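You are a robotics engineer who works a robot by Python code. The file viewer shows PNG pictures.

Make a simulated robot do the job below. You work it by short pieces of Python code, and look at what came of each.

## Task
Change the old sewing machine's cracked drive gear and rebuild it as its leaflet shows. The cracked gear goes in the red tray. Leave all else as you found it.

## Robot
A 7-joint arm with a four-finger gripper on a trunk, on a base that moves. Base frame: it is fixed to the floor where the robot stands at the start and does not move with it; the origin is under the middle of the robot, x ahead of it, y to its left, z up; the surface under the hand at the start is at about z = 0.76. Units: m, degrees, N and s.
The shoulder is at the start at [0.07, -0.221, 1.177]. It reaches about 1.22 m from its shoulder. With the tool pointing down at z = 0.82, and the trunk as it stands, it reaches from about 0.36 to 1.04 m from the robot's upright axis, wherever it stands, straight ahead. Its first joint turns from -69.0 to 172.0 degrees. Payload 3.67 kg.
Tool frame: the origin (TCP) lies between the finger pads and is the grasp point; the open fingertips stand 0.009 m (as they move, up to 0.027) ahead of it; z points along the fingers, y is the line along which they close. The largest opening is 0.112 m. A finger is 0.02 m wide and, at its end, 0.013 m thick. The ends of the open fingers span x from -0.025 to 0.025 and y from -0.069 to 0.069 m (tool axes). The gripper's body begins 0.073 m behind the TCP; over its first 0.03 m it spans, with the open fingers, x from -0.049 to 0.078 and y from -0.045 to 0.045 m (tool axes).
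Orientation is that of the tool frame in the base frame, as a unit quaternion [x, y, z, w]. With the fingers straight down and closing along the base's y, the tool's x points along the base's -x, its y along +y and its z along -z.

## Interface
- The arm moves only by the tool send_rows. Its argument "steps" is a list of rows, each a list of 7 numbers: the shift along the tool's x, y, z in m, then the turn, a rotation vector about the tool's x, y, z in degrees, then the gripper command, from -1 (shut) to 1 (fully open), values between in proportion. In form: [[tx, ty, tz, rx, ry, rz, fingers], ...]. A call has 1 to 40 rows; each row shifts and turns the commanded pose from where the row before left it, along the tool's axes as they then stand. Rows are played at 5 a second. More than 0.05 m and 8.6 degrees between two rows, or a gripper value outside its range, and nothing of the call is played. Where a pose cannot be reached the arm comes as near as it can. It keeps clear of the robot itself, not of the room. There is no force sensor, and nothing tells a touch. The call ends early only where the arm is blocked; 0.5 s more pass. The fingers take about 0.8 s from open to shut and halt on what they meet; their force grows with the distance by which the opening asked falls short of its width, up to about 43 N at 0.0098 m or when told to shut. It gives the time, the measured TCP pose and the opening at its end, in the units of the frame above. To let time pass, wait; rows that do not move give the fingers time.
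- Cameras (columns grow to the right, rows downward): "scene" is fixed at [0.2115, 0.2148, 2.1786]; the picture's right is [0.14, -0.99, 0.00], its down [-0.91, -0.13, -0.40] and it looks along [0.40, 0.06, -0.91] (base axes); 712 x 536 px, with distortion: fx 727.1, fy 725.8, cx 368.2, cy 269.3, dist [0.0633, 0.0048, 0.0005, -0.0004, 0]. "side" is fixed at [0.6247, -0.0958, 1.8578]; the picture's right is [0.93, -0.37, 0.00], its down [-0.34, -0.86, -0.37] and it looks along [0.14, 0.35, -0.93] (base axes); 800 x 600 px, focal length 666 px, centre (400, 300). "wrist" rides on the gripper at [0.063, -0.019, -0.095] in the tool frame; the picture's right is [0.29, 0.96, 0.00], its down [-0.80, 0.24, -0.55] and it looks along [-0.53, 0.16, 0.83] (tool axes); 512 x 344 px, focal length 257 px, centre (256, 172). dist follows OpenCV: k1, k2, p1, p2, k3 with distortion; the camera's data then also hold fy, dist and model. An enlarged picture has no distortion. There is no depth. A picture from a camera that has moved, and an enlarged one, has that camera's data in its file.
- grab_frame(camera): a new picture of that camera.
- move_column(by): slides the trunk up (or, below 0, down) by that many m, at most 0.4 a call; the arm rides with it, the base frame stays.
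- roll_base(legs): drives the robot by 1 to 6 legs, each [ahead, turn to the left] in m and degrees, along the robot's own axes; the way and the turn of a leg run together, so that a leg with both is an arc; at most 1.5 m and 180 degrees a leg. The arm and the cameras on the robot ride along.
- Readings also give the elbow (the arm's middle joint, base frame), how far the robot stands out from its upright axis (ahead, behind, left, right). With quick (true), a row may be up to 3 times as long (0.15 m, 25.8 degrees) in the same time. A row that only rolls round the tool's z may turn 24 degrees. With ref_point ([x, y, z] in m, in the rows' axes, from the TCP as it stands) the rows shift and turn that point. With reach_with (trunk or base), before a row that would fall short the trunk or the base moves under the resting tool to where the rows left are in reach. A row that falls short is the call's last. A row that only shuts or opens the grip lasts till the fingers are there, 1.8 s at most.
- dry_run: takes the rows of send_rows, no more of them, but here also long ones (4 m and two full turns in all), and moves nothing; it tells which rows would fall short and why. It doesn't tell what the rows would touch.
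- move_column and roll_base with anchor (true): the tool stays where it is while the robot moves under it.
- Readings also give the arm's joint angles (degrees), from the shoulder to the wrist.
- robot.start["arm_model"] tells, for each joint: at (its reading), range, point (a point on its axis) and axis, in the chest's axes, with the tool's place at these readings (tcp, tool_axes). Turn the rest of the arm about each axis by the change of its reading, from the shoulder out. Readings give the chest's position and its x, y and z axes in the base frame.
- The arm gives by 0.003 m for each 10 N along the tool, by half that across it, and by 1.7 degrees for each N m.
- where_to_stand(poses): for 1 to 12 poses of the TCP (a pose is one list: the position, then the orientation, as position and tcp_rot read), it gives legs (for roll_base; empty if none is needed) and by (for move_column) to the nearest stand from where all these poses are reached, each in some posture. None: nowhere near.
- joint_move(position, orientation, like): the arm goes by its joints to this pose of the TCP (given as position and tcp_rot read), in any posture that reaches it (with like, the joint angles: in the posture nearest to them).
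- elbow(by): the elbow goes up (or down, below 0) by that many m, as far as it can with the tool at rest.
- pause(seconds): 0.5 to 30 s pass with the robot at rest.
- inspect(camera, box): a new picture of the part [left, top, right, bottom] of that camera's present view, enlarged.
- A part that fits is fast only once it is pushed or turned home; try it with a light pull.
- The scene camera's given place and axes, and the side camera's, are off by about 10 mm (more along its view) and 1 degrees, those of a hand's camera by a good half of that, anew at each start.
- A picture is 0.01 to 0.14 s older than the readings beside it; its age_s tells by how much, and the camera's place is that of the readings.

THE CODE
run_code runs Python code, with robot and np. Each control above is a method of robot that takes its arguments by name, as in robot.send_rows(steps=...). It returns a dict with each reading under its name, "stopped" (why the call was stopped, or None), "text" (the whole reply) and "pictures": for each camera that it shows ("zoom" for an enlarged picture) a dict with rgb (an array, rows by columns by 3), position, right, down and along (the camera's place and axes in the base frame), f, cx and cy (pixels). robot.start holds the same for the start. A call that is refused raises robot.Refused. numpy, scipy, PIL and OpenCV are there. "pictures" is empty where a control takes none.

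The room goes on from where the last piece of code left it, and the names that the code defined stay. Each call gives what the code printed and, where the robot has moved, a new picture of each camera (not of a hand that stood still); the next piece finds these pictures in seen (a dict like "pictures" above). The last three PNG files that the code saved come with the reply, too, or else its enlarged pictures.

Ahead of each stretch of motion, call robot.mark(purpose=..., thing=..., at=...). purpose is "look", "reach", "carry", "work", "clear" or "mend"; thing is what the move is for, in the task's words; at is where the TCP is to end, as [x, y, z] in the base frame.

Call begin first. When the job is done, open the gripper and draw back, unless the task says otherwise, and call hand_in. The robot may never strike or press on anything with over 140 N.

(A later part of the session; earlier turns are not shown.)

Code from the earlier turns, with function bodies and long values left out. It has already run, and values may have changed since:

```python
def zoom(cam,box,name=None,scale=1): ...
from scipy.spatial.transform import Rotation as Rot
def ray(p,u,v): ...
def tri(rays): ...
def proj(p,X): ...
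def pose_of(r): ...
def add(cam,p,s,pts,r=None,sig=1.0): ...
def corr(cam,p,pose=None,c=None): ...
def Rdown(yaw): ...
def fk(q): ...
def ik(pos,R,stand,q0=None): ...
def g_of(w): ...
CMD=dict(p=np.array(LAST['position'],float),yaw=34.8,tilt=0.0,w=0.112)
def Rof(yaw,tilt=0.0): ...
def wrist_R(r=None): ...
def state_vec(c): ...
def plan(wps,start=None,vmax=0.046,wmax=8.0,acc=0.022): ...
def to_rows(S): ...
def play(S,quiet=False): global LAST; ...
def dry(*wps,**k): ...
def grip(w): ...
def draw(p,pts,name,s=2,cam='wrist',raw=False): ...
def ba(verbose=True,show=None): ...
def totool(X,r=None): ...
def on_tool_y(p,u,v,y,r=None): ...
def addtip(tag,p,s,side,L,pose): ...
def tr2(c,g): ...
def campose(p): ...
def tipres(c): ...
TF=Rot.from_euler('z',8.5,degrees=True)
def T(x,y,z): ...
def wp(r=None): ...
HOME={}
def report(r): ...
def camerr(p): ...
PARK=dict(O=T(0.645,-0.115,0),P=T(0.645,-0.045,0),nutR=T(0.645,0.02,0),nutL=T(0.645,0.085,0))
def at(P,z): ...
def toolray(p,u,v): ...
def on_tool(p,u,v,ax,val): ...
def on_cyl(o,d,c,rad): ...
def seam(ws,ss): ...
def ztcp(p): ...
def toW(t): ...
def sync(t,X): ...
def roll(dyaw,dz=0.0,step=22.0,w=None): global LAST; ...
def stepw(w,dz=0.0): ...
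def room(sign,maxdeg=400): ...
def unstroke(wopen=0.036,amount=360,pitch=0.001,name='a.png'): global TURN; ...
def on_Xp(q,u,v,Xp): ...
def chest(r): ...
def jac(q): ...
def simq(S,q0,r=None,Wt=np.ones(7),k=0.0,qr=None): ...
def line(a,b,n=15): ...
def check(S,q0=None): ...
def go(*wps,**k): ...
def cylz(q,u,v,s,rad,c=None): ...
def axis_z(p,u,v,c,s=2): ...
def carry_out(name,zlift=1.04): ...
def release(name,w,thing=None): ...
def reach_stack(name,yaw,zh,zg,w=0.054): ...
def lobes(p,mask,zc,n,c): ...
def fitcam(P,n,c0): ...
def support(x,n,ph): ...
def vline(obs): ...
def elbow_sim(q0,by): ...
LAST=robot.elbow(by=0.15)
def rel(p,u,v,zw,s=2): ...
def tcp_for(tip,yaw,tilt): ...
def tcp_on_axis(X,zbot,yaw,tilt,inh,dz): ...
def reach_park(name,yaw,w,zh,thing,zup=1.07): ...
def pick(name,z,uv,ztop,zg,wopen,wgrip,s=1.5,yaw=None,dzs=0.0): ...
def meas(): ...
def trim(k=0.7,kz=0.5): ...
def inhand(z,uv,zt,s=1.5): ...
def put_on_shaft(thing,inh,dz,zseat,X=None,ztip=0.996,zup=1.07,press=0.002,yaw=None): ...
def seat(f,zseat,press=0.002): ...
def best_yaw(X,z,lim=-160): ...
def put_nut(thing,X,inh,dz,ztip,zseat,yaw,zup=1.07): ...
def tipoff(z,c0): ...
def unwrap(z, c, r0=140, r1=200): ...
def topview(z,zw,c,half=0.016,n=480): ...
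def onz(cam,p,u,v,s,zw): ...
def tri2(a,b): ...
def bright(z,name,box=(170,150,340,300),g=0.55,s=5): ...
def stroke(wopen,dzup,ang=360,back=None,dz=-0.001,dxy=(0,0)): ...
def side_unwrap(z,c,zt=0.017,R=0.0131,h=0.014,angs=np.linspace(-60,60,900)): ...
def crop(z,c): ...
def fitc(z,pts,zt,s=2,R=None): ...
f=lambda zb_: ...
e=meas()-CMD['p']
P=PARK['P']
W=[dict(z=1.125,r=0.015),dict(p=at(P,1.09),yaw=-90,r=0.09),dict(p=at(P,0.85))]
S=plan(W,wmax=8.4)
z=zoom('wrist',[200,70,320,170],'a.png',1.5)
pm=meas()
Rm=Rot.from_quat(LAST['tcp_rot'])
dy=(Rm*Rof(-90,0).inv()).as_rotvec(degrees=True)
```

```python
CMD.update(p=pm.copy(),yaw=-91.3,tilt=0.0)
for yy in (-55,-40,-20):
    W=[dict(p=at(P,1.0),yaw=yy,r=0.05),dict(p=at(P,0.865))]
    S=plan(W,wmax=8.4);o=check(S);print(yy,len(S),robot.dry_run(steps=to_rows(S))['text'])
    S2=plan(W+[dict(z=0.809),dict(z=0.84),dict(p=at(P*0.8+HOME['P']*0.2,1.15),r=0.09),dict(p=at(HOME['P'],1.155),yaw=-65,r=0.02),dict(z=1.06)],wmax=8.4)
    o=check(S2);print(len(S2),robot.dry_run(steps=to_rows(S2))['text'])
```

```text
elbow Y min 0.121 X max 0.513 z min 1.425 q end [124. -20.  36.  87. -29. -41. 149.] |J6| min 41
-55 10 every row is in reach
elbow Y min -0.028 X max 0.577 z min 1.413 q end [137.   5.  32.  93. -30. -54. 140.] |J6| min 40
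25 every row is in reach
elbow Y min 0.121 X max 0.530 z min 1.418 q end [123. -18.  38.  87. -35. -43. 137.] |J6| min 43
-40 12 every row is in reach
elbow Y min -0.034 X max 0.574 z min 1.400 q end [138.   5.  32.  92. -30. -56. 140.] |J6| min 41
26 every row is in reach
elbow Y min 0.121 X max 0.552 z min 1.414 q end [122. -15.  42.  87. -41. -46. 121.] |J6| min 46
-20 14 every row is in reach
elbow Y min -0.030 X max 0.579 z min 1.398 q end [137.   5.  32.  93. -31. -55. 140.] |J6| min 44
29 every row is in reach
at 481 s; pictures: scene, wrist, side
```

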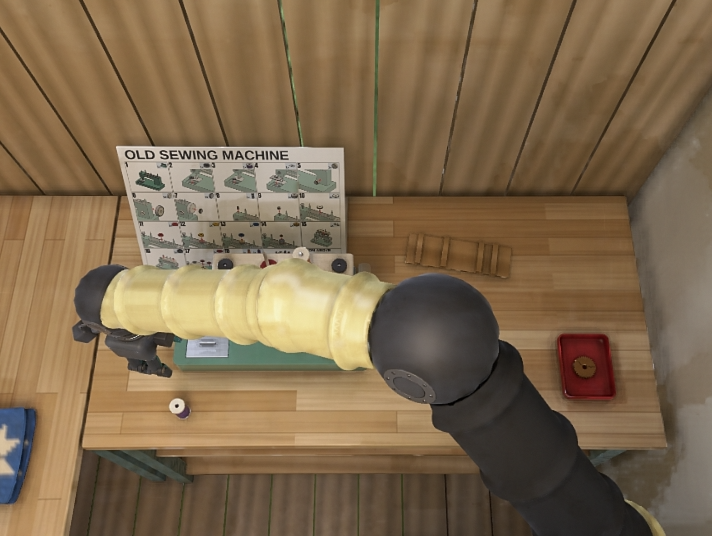

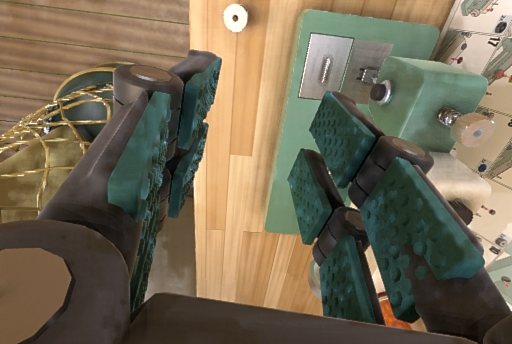

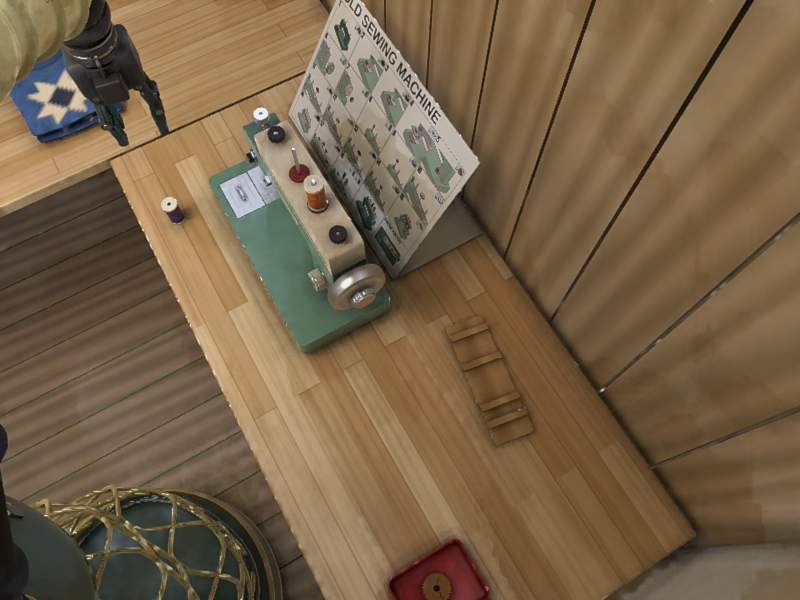

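```python
robot.mark(purpose='reach',thing='purple spool',at=list(at(P,0.809)))
W=[dict(p=at(P,0.99),yaw=-40,r=0.05),dict(p=at(P,0.865))]
go(*W,wmax=8.4)
print('reach' in LAST['text'], np.round((meas()-CMD['p'])*1000,1))
z=zoom('wrist',[200,50,320,150],'a.png',1.5);camerr(z)
```

```text
elbow Y min 0.121 X max 0.530 z min 1.418 q end [123. -18.  38.  87. -35. -43. 137.] |J6| min 43
t 483.6 cmd [0.474  0.6168 0.865 ] err [ 0.8 -1.   0.7] [ 0.43 -0.16 -0.24] yaw -40.0 w 0.0463 q [123.0, -17.6, 37.8, 87.0, -34.8, -42.4, 137.4]  
False [ 1.2 -1.2 -0.1]
cam err [ 1.7 -1.3 -0.9] [ 0.19 -0.07 -0.28]
at 484 s; pictures: scene, wrist, side, a.png
```

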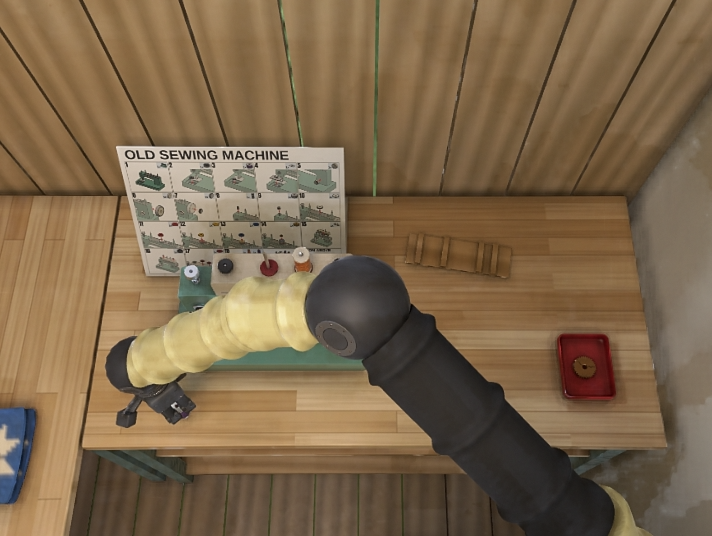

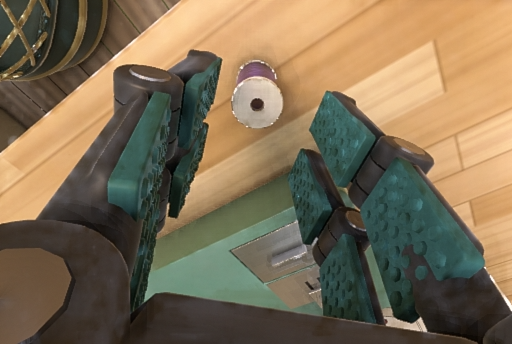

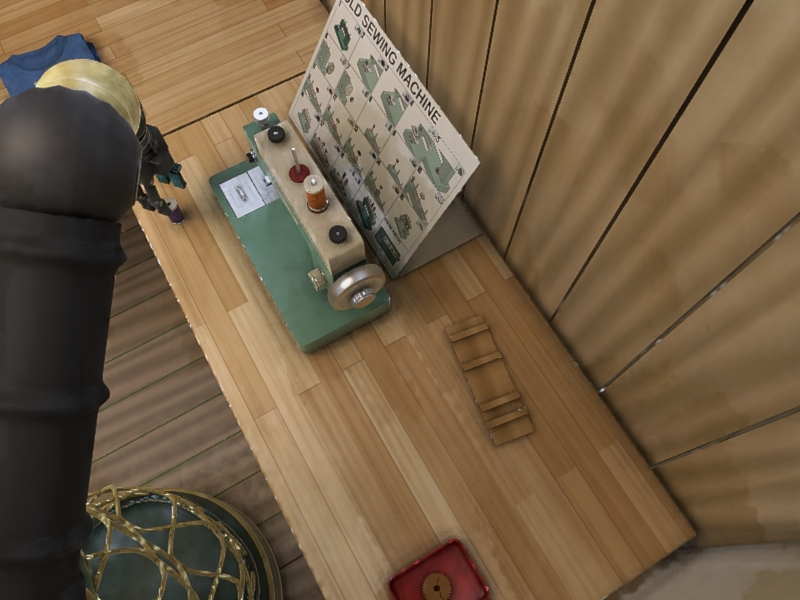

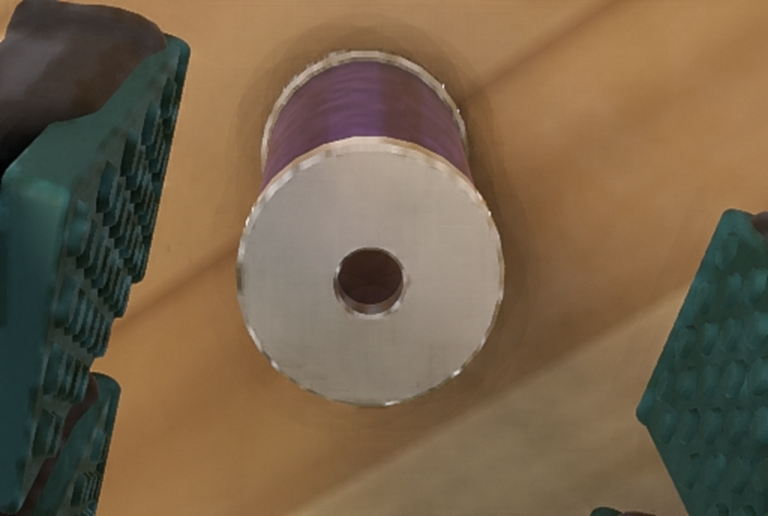

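```python
CMD['p']+=np.array([0.001,-0.001,0])
t=rel(z,370,282,0.813,1.5);PP=CMD['p']+toW(t);print(t,PP)
go(dict(p=at(PP,0.842),v=0.02,r=0.005),dict(p=at(PP,0.8093),w=0.042,v=0.015))
grip(0.023)
zb=zoom('wrist',[180,70,340,210],'a.png',2);camerr(zb)
print(np.round((meas()-CMD['p'])*1000,1))
```

```text
[ 0.002  -0.0013  0.0518] [0.4727 0.6161 0.8132]
elbow Y min 0.191 X max 0.534 z min 1.382 q end [119. -20.  35.  85. -36. -40. 138.] |J6| min 40
t 484.8 cmd [0.4727 0.6161 0.8093] err [ 0.8 -1.  -1.6] [ 0.11 -0.04 -0.24] yaw -40.0 w 0.0418 q [117.6, -18.3, 36.8, 85.6, -39.8, -40.5, 140.6]  
t 485.3 cmd [0.4727 0.6161 0.8093] err [ 0.9 -0.9 -1.8] [ 0.11 -0.04 -0.24] yaw -40.0 w 0.0277 q [117.6, -18.3, 36.8, 85.6, -39.8, -40.5, 140.6]  
cam err [-0.4  0.1 -2. ] [ 0.1  -0.03 -0.23]
[ 0.2 -0.4 -1.9]
at 485 s; pictures: scene, wrist, side, a.png
```

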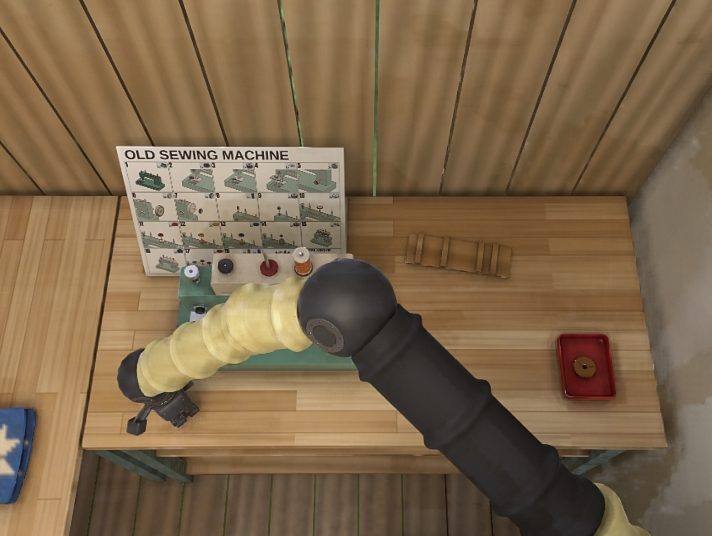

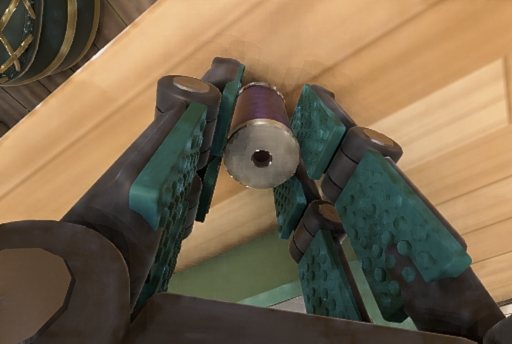

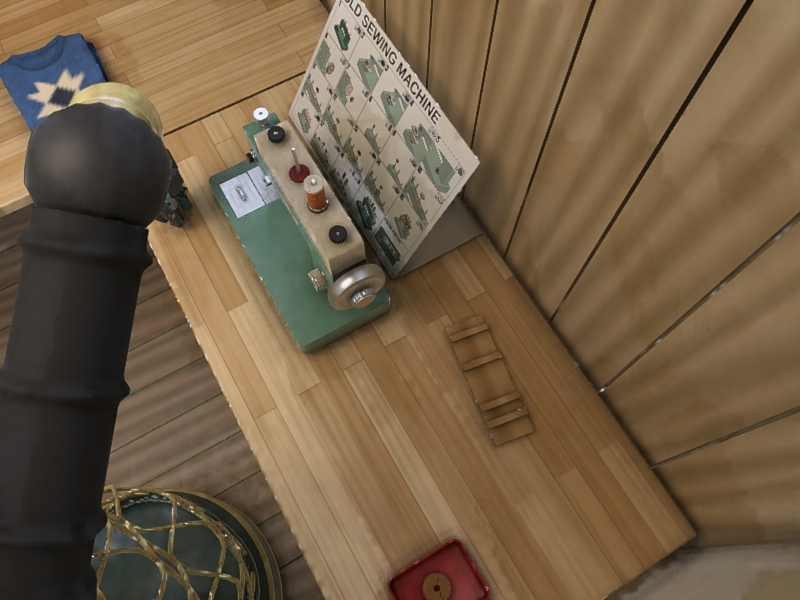

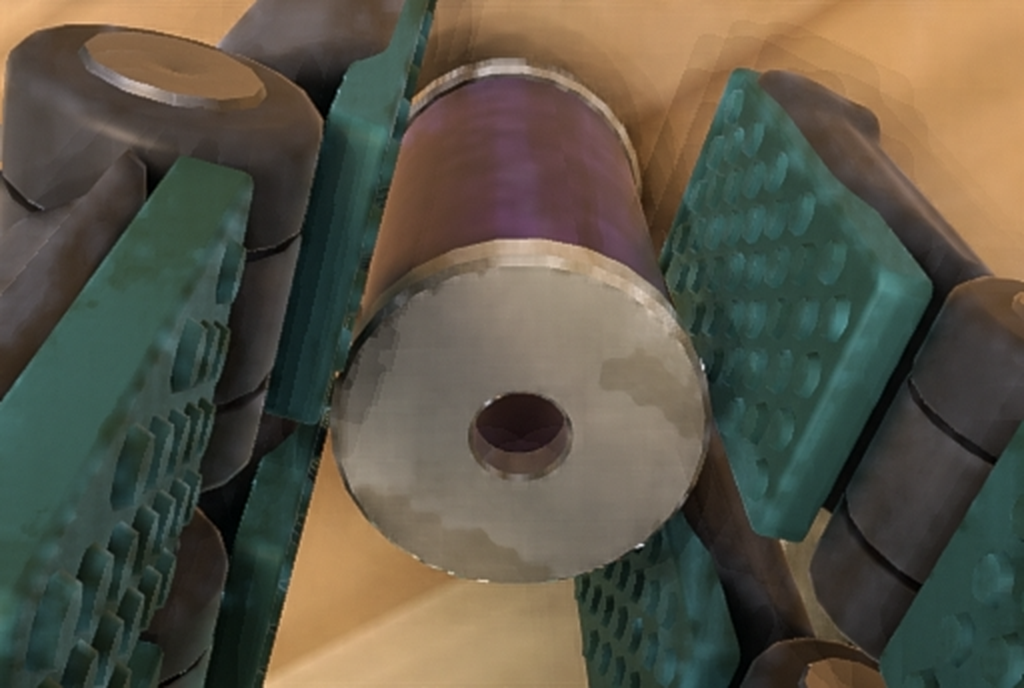

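```python
top=inhand(zb,(521,436),-0.0055,2)
ct,_=fitc(zb,[(329,415),(711,415),(520,583),(400,538),(645,540)],-0.005);print(ct)
cb,_=fitc(zb,[(412,98),(460,67),(512,57),(575,76),(620,120),(640,175)],0.047);print(cb)
inh=np.r_[(cb[:2]+top[:2])/2,0];print(inh)
dzS=0.0475;y=-65.0
XP=np.array([0.6962,0.4618,1.071])
f=lambda zb_:tcp_on_axis(XP,zb_,y,0,inh,dzS)
CMD['p'][2]-=0.001
zup=1.15
W=[dict(dp=[0,0,0.03],v=0.025,r=0.01),dict(p=at(CMD['p']*0.75+f(0)*0.25,zup-0.005),yaw=-48,r=0.1),dict(p=at(f(0),zup),yaw=y,r=0.02),dict(p=f(1.071+0.014),v=0.02),dict(p=f(1.071+0.005),v=0.01)]
S=plan(W,wmax=8.4);print(TF.inv().apply(S[:,:3]).round(3))
t=robot.dry_run(steps=to_rows(S))['text'];print(t);assert 'every row' in t
robot.mark(purpose='carry',thing='purple spool',at=list(f(1.0125)))
go(*W,wmax=8.4)
print(np.round((meas()-CMD['p'])*1000,1))
z=zoom('wrist',[180,40,340,210],'a.png',2);camerr(z)
zs=zoom('scene',[230,215,300,285],'b.png',1.5)
zd=zoom('side',[255,105,335,195],'c.png',1.5)
```

```text
in hand [ 0.0014  0.0003 -0.0055]
[ 0.0018 -0.0001  0.0143]
[ 0.0012 -0.0002  0.0146]
[0.0013 0.     0.    ]
[[0.559 0.54  0.808]
 [0.559 0.54  0.824]
 [0.561 0.537 0.853]
 [0.568 0.531 0.894]
 [0.574 0.525 0.936]
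 [0.581 0.518 0.978]
 [0.588 0.512 1.02 ]
 [0.595 0.505 1.062]
 [0.609 0.492 1.101]
 [0.632 0.471 1.13 ]
 [0.661 0.443 1.145]
 [0.692 0.414 1.148]
 [0.724 0.384 1.149]
 [0.751 0.359 1.148]
 [0.757 0.353 1.132]
 [0.757 0.353 1.124]]
every row is in reach
elbow Y min -0.044 X max 0.571 z min 1.375 q end [140.   8.  36.  90. -32. -62. 141.] |J6| min 41
t 488.9 cmd [0.6967 0.4606 1.1235] err [ 1.7 -3.7  1.2] [ 0.17 -0.38 -0.35] yaw -65.0 w 0.0277 q [139.6, 7.9, 35.3, 91.5, -32.1, -60.6, 141.4]  
[ 1.3 -3.   1.2]
cam err [ 1.  -2.4  1.3] [ 0.22 -0.32 -0.22]
at 489 s; pictures: scene, wrist, side, a.png, b.png, c.png
```

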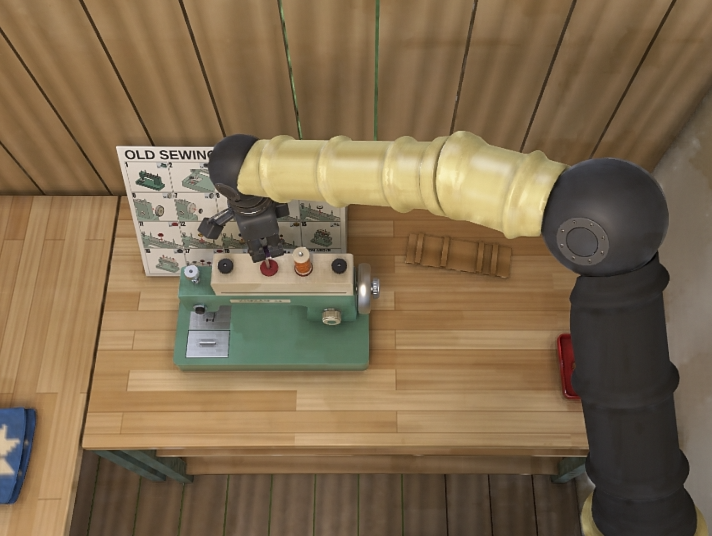

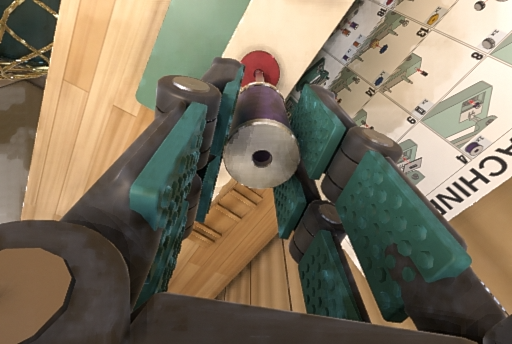

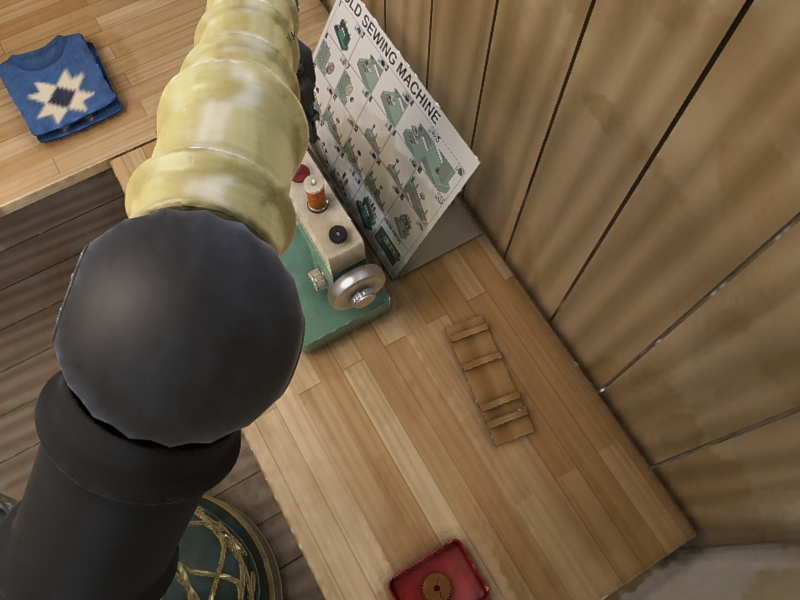

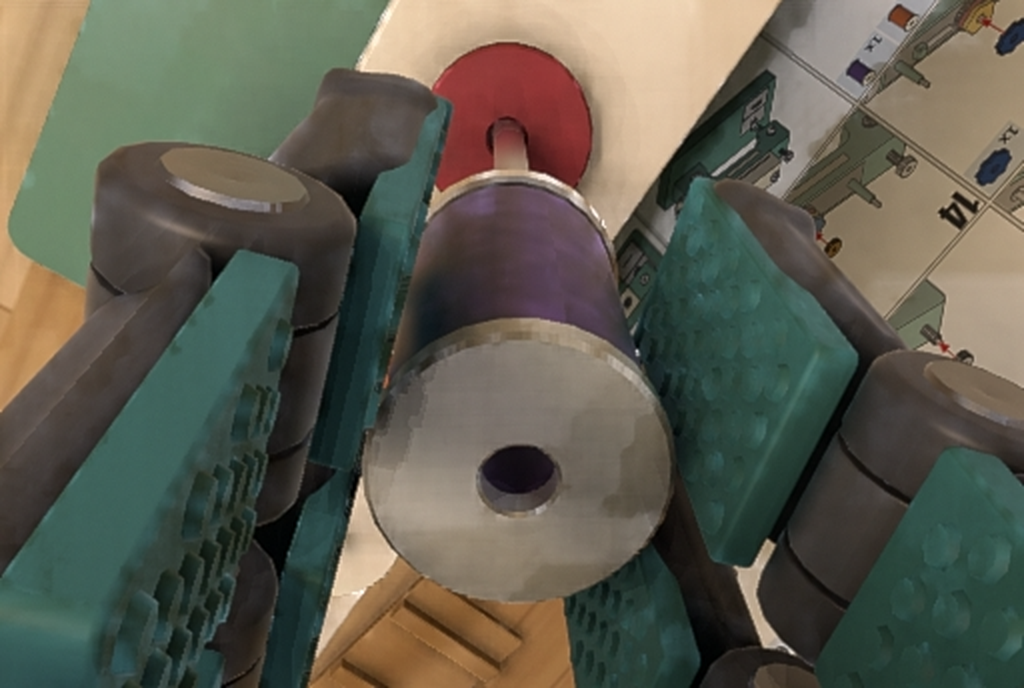

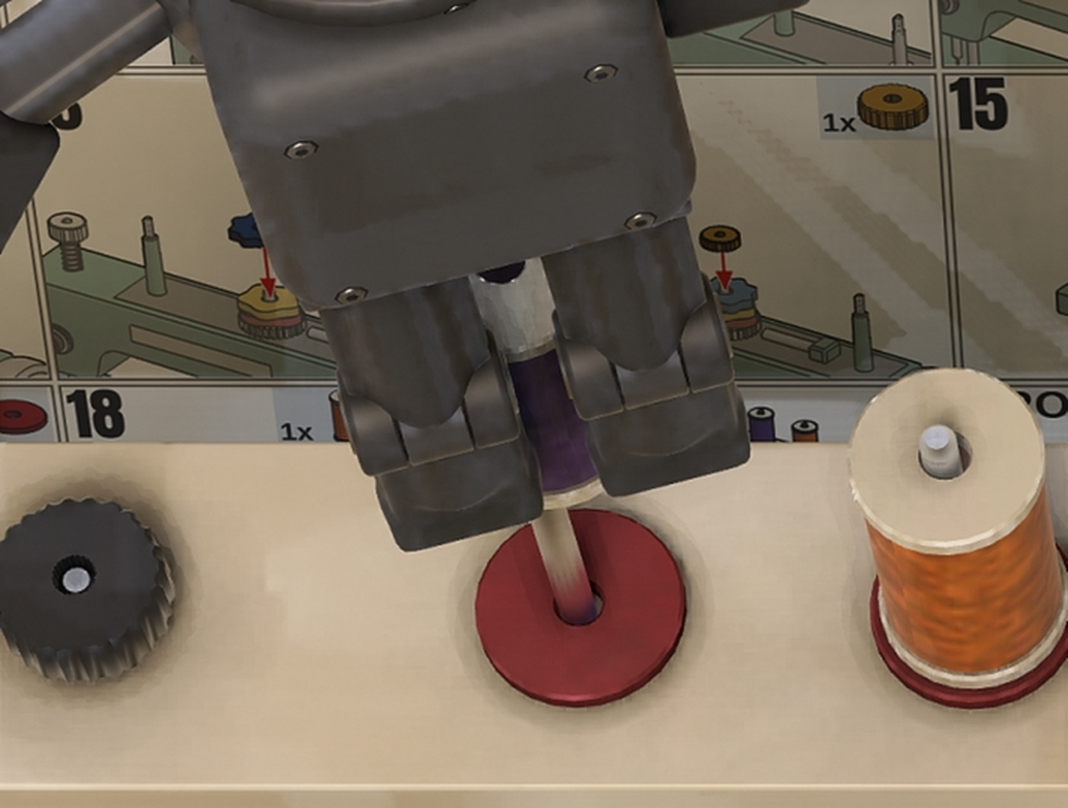

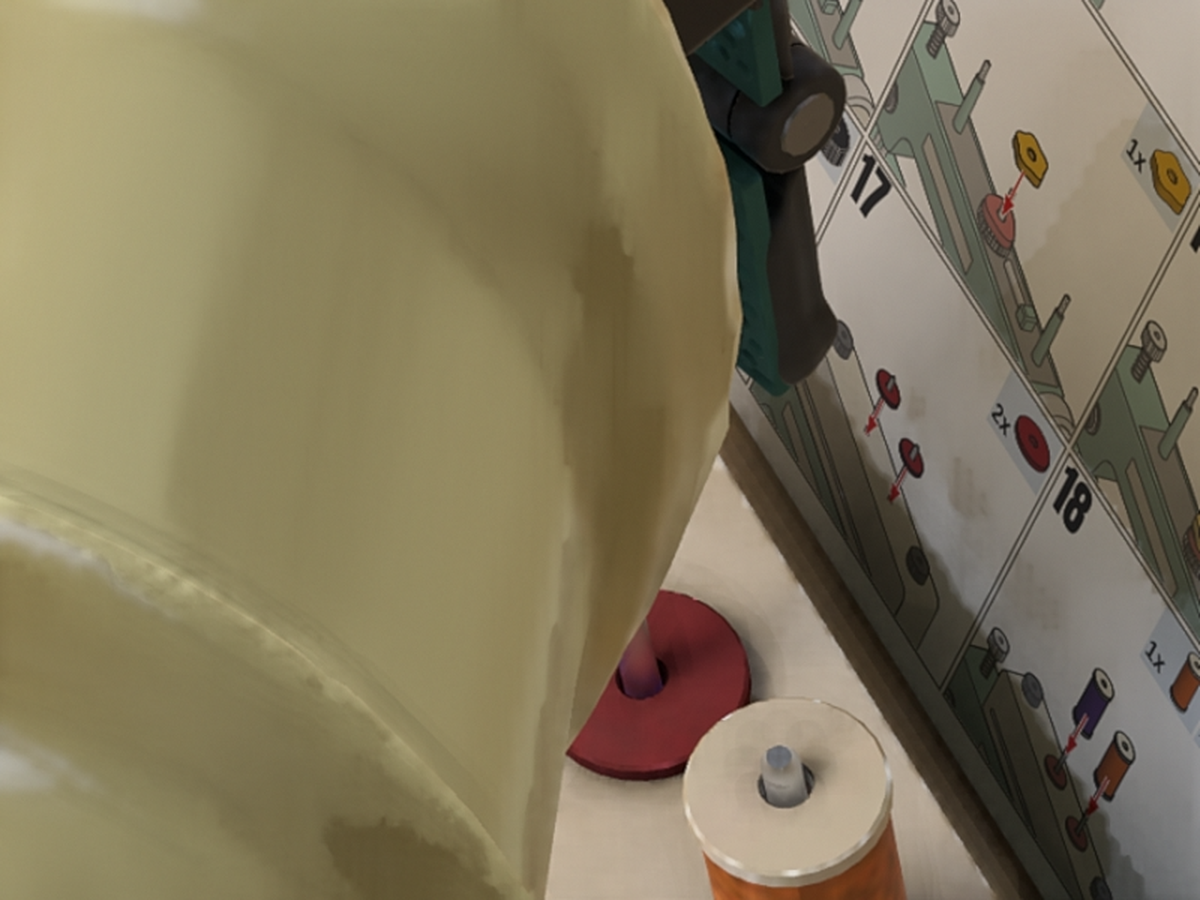

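```python
tp=rel(z,509,134,1.0125,2);print(tp, np.round(toW(inh-tp*[1,1,0])*1000,1))
Pt=onz('scene',zs,501,259,1.5,1.1302);print('scene',np.round((Pt-XP)*1000,1))
```

```text
[ 0.006  -0.0003  0.1117] [ 2.2 -4.1  0. ]
scene [ 0.6 -4.1 59.2]
at 489 s; pictures: none, as the robot has not moved
```

```python
CMD['p']+=np.array([0.0010,-0.0030,0.0005])
go(dict(p=f(1.071+0.002),v=0.003))
print(np.round((meas()-CMD['p'])*1000,1))
z=zoom('wrist',[180,40,340,210],'a.png',2);camerr(z)
zs=zoom('scene',[230,215,300,285],'b.png',1.5)
```

```text
elbow Y min -0.045 X max 0.574 z min 1.550 q end [139.   8.  35.  91. -32. -61. 141.] |J6| min 61
t 489.8 cmd [0.6967 0.4606 1.1205] err [1.1 1.7 1.4] [ 0.07 -0.32 -0.25] yaw -65.0 w 0.0277 q [139.1, 7.9, 36.0, 91.1, -32.8, -60.9, 142.1]  
[-0.5  1.4  0.5]
cam err [-2.   1.  -0.4] [ 0.08 -0.24 -0.3 ]
at 490 s; pictures: scene, wrist, side, a.png, b.png
```

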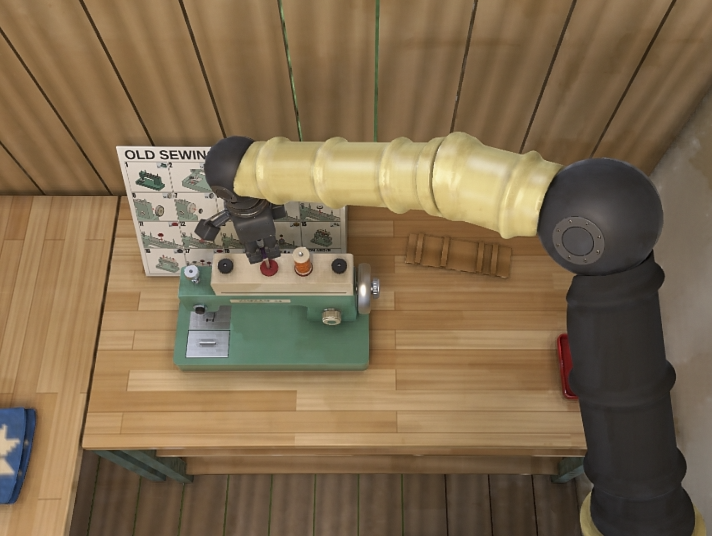

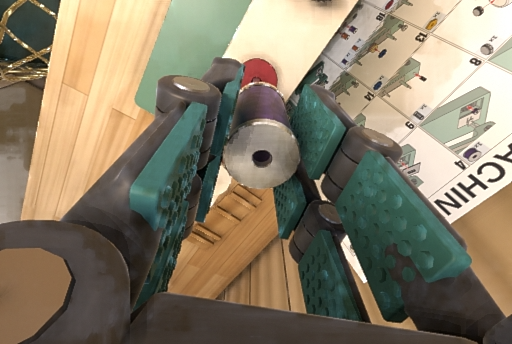

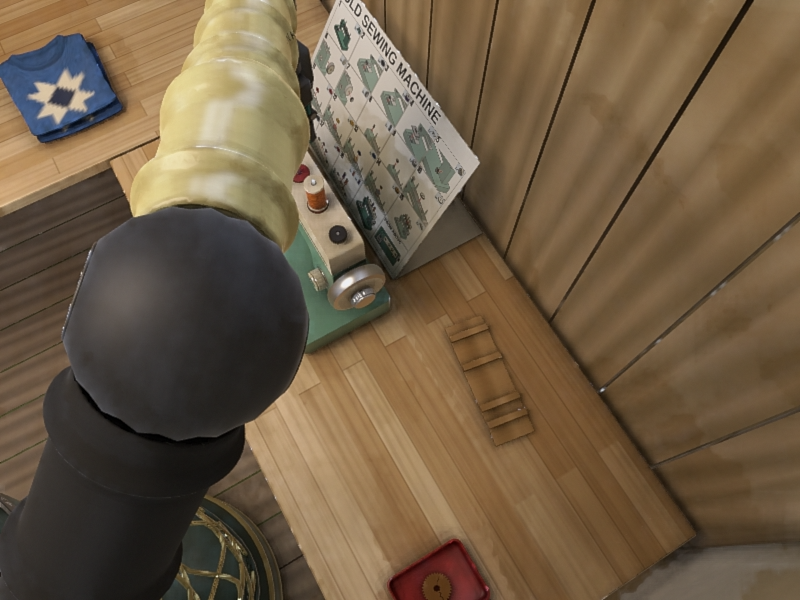

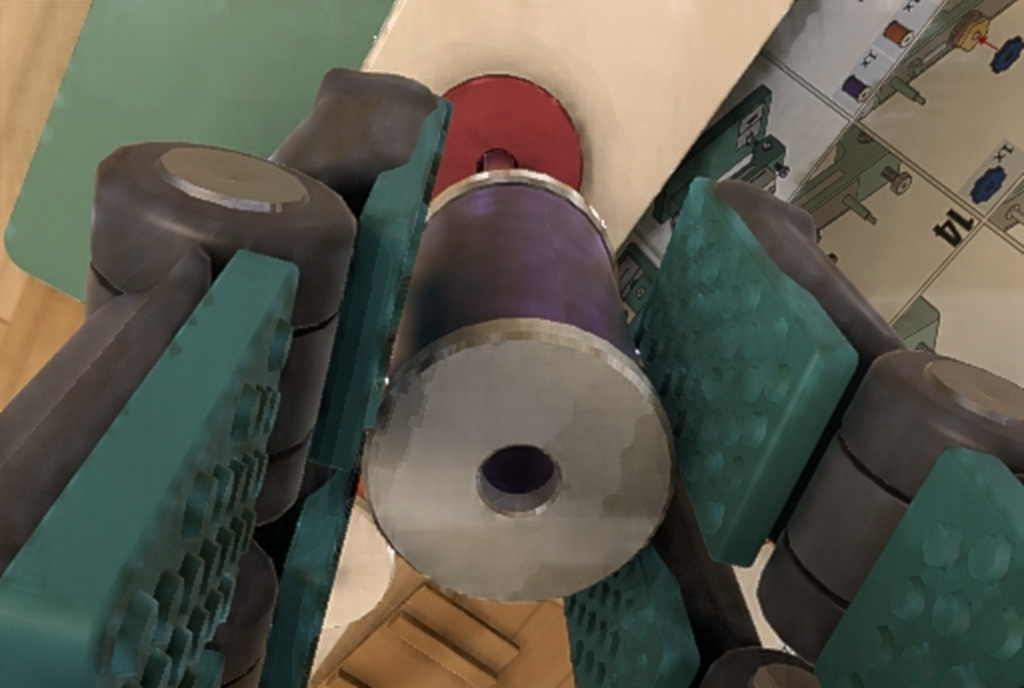

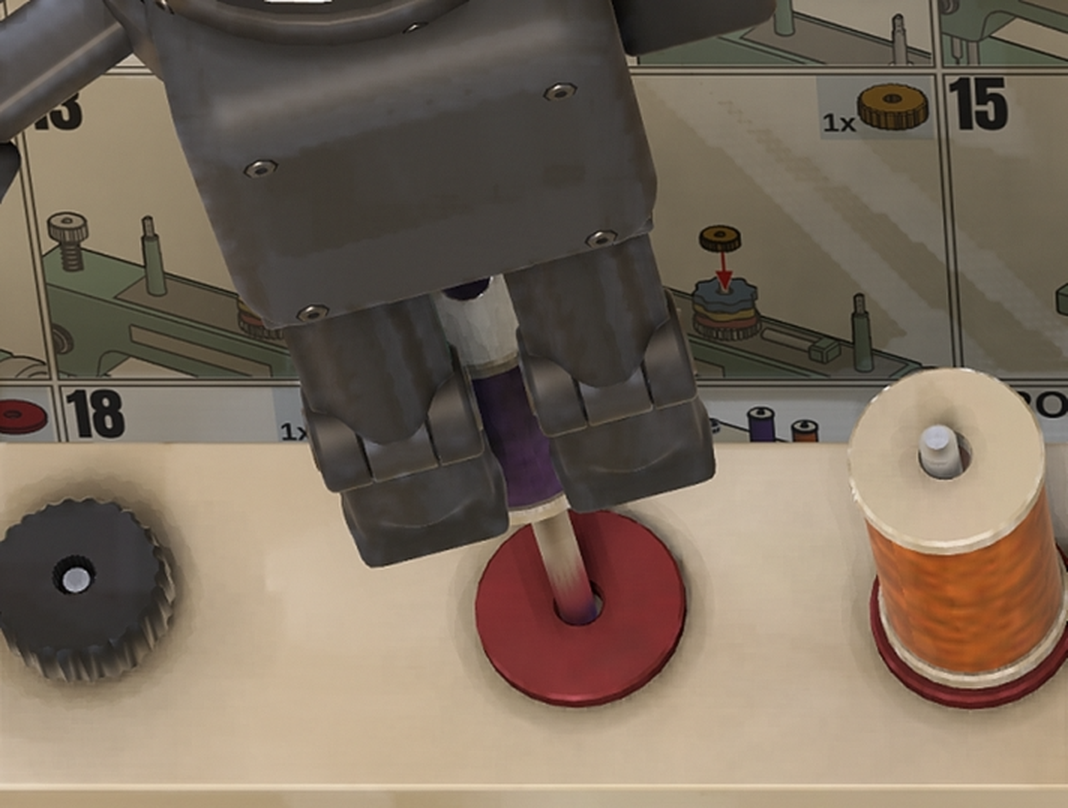

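```python
tp=rel(z,497,166,1.0125,2);e1=toW(inh-tp*[1,1,0]);print(tp, np.round(e1*1000,1))
Pt=onz('scene',zs,466,276,1.5,1.1265);e2=Pt-XP;print('scene',np.round(e2*1000,1))
e=(e1[:2]+e2[:2]+np.array([-0.0005,0.0014]))/3;print(np.round(e*1000,1))
assert np.hypot(*e)<0.0022
CMD['p'][:2]+=0.5*e
go(dict(p=f(1.071+0.0012),v=0.002),dict(p=f(1.071-0.006),v=0.003))
print(np.round((meas()-CMD['p'])*1000,1))
z=zoom('wrist',[180,40,340,210],'a.png',2)
zs=zoom('scene',[230,215,300,285],'b.png',1.5)
```

```text
[ 0.0007 -0.001   0.1082] [0.7 1.  0. ]
scene [-1.   1.  55.5]
[-0.2  1.1]
elbow Y min -0.044 X max 0.579 z min 1.544 q end [138.   8.  36.  91. -33. -61. 142.] |J6| min 61
t 490.7 cmd [0.6967 0.4606 1.1125] err [-1.  -0.1  0.4] [ 0.07 -0.32 -0.25] yaw -65.0 w 0.0277 q [138.8, 7.8, 35.6, 91.6, -32.8, -60.0, 142.1]  
[-0.6  0.2  0.3]
at 491 s; pictures: scene, wrist, side, a.png, b.png
```

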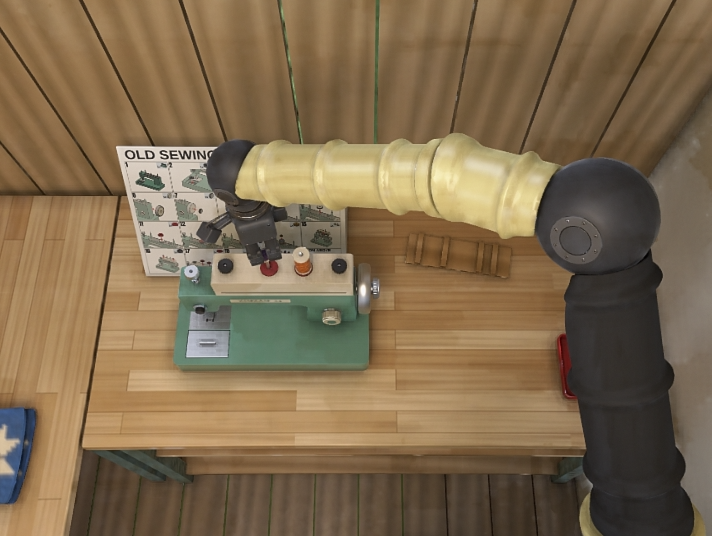

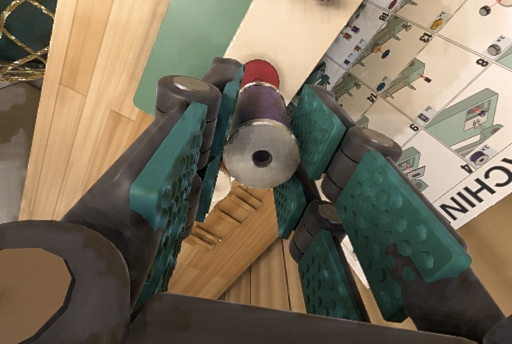

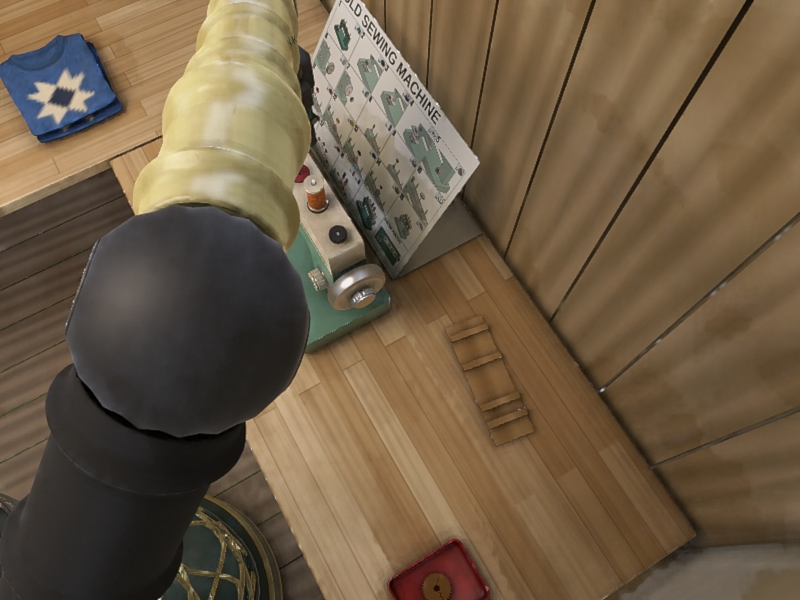

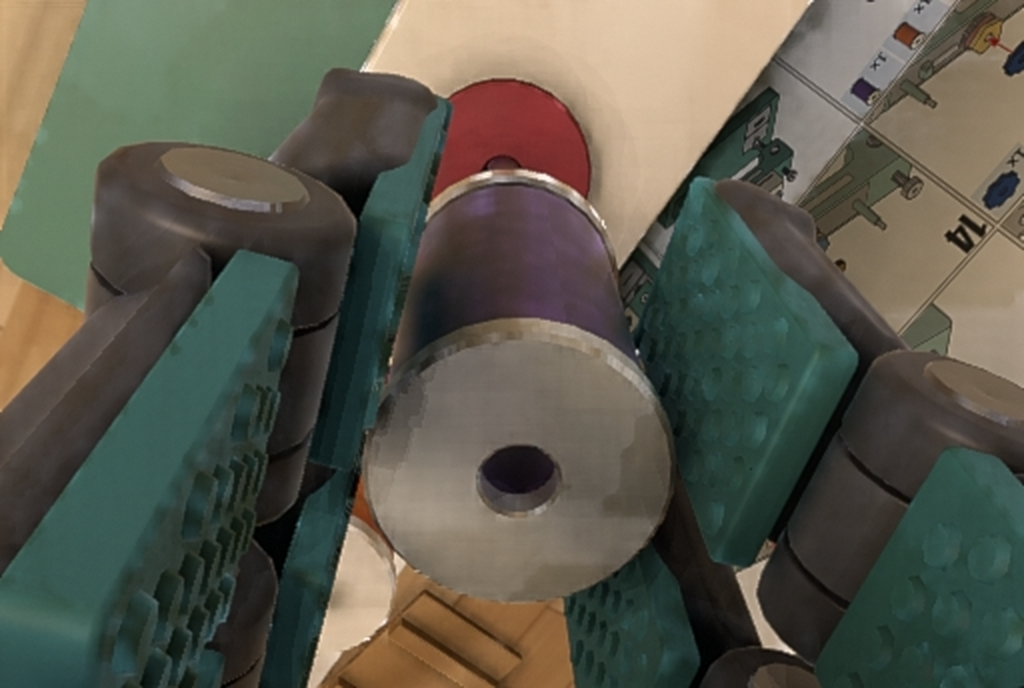

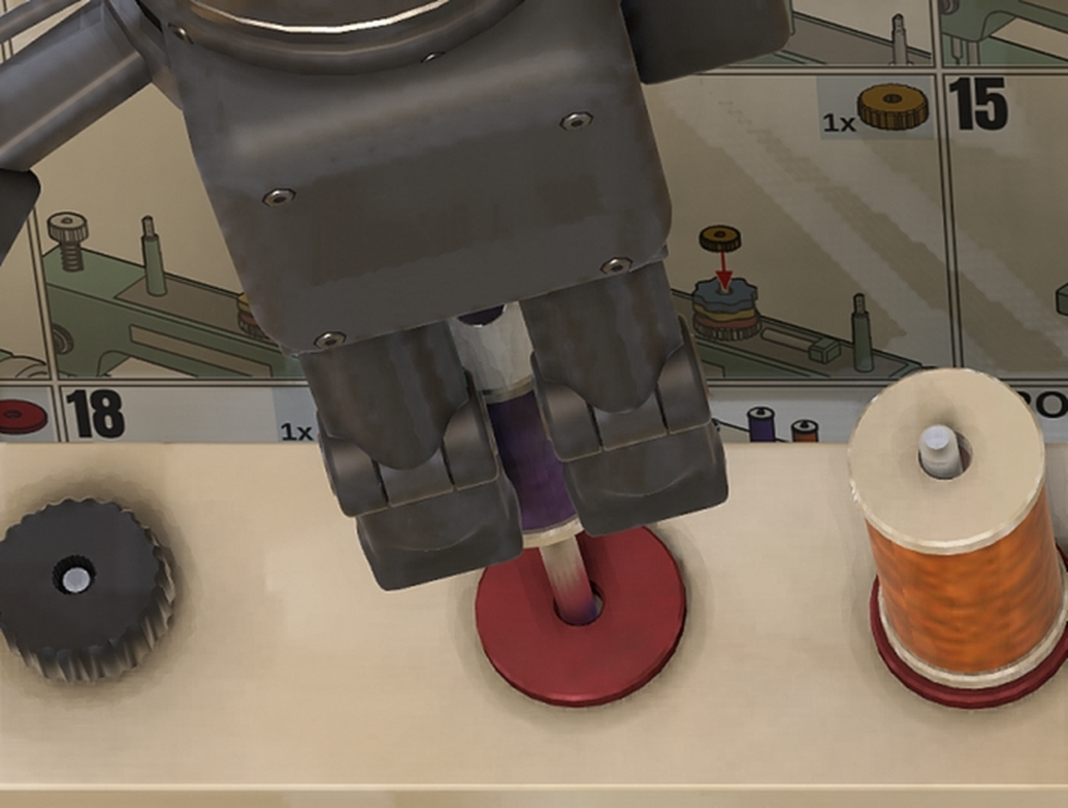

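```python
go(dict(p=f(1.017),v=0.012),dict(p=f(1.0105),v=0.004))
print(np.round((meas()-CMD['p'])*1000,1))
z=zoom('wrist',[180,40,340,210],'a.png',2)
zs=zoom('scene',[245,225,315,295],'b.png',1.5)
```

```text
elbow Y min -0.042 X max 0.592 z min 1.525 q end [136.   7.  34.  93. -34. -56. 143.] |J6| min 56
t 492.2 cmd [0.6967 0.4606 1.058 ] err [0.2 0.3 1.2] [ 0.23 -0.28 -0.25] yaw -65.0 w 0.0277 q [136.0, 6.9, 34.0, 93.3, -34.2, -55.1, 143.0]  
[-0.3  0.5  1.8]
at 492 s; pictures: scene, wrist, side, a.png, b.png
```

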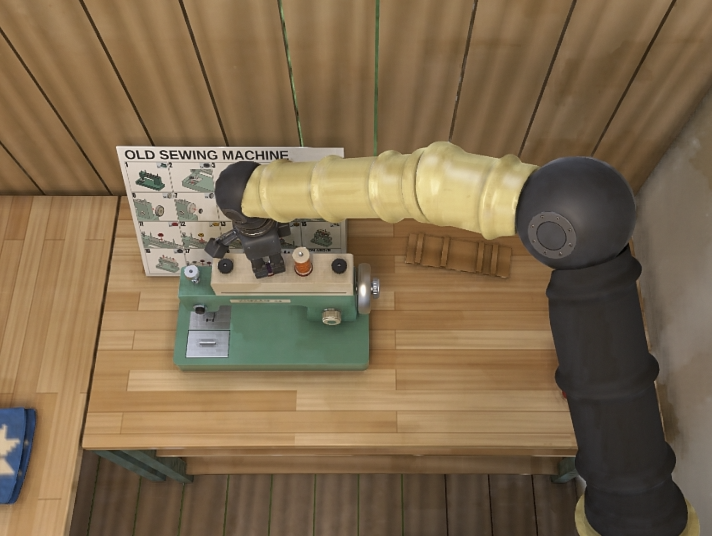

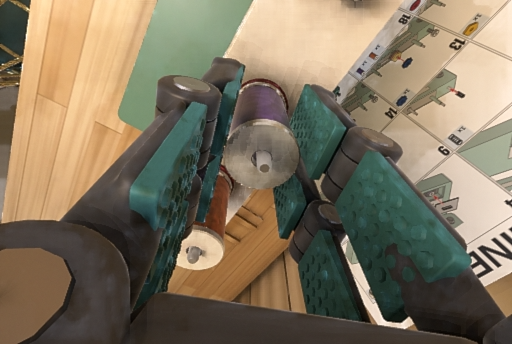

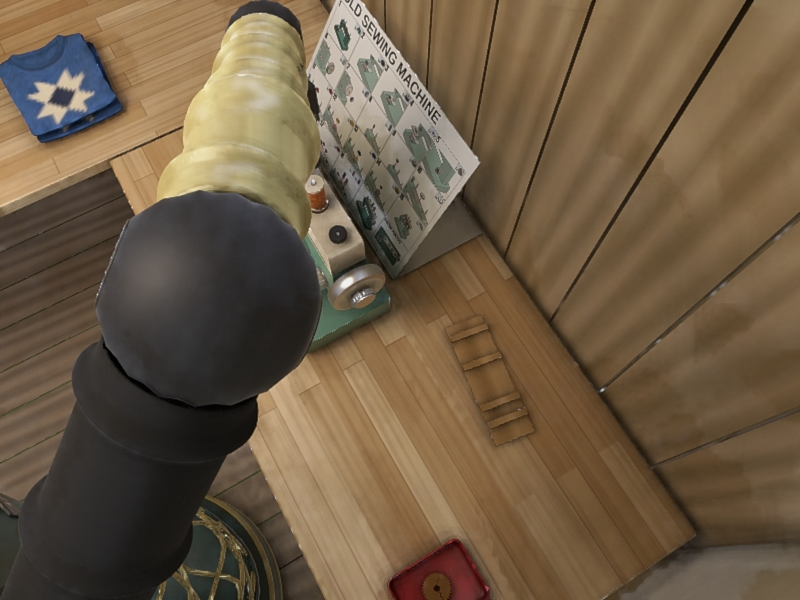

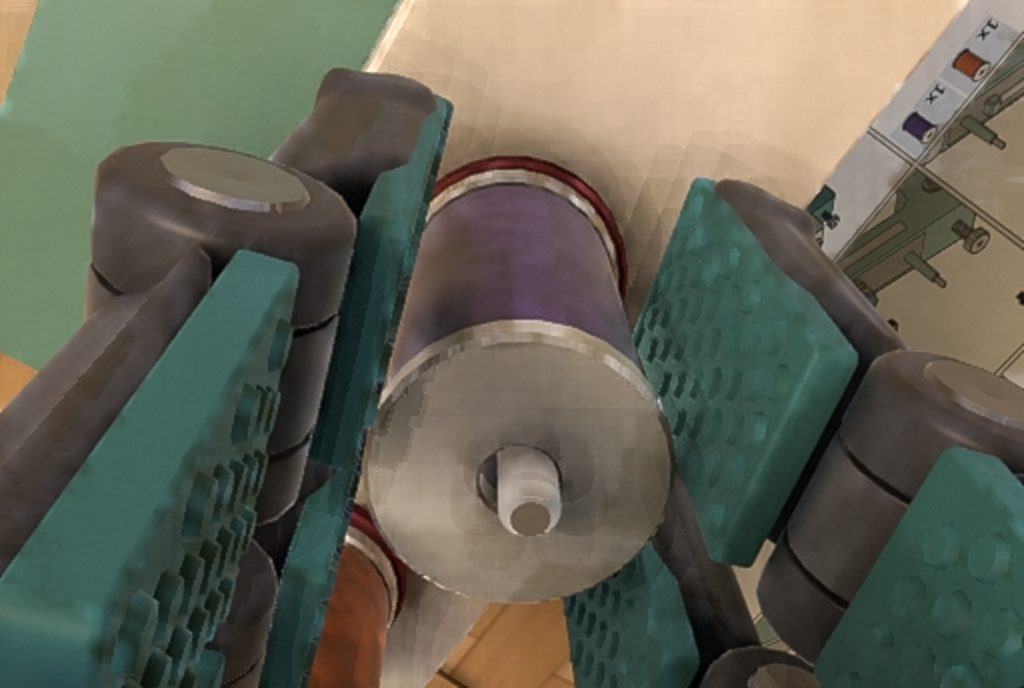

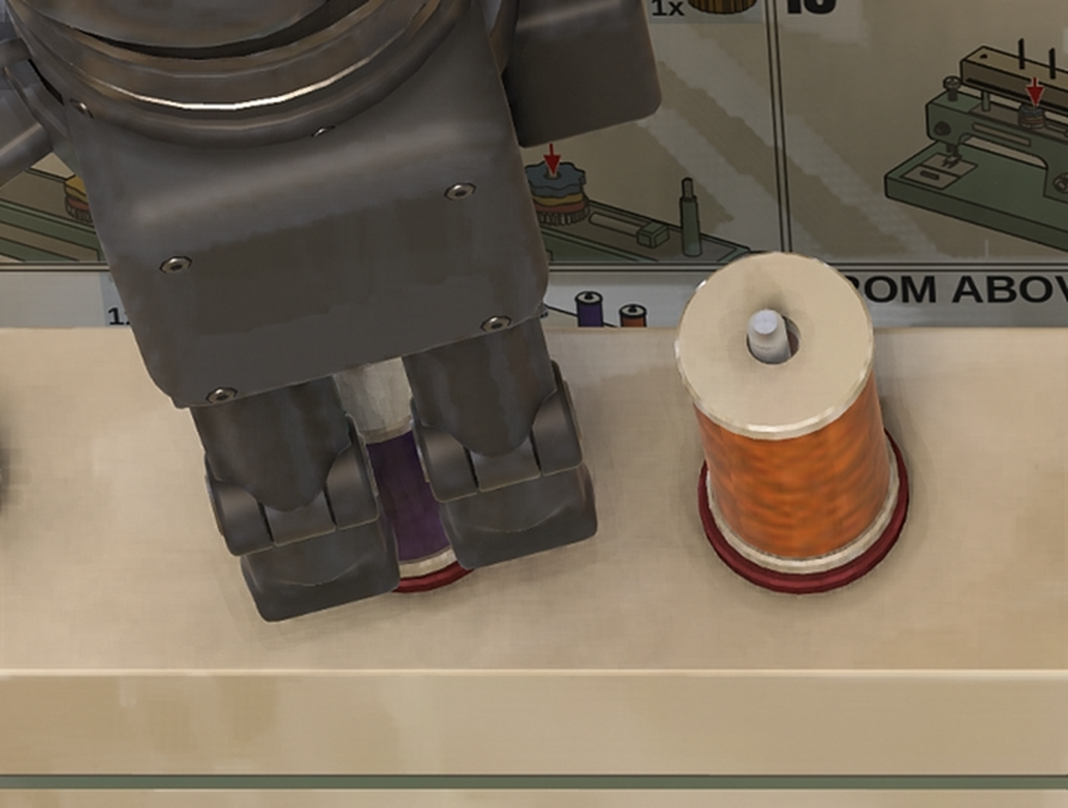

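```python
PE=np.array([0.56,0.22,1.10])
robot.mark(purpose='clear',thing='purple spool',at=list(PE))
stepw(0.048,0.001)
W=[dict(z=1.14,r=0.02),dict(p=PE,yaw=-81.5,w=0.112)]
S=plan(W,wmax=8.4);print(S.round(3));t=robot.dry_run(steps=to_rows(S))['text'];print(t);assert 'every row' in t
go(*W,wmax=8.4)
zs=zoom('scene',[165,225,395,380],'a.png',1.6)
zd=zoom('side',[235,95,400,320],'b.png',1.5)
zt=zoom('scene',[540,320,630,410],'c.png',1.0)
```

```text
t 493.0 cmd [0.6967 0.4606 1.059 ] err [ 0.4 -0.  -0.1] [ 0.23 -0.28 -0.25] yaw -65.0 w 0.0484 q [136.0, 6.9, 33.9, 93.3, -34.2, -55.0, 143.0]  
[[  0.697   0.461   1.059 -65.      0.      0.048]
 [  0.697   0.461   1.074 -65.      0.      0.048]
 [  0.697   0.461   1.108 -65.      0.      0.048]
 [  0.687   0.444   1.137 -66.143   0.      0.052]
 [  0.666   0.407   1.131 -68.659   0.      0.062]
 [  0.646   0.371   1.125 -71.175   0.      0.072]
 [  0.625   0.334   1.119 -73.691   0.      0.082]
 [  0.604   0.297   1.113 -76.207   0.      0.091]
 [  0.583   0.261   1.107 -78.722   0.      0.101]
 [  0.567   0.232   1.102 -80.666   0.      0.109]
 [  0.56    0.22    1.1   -81.5     0.      0.112]]
every row is in reach
elbow Y min -0.198 X max 0.591 z min 1.527 q end [162.  17.  25. 131. -33. -44. 162.] |J6| min 44
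t 496.0 cmd [0.56 0.22 1.1 ] err [-3.4  0.   1.6] [ 0.    0.   -0.06] yaw -81.5 w 0.112 q [162.4, 16.7, 25.3, 130.9, -32.6, -44.3, 161.8]
at 496 s; pictures: scene, wrist, side, a.png, b.png, c.png
```

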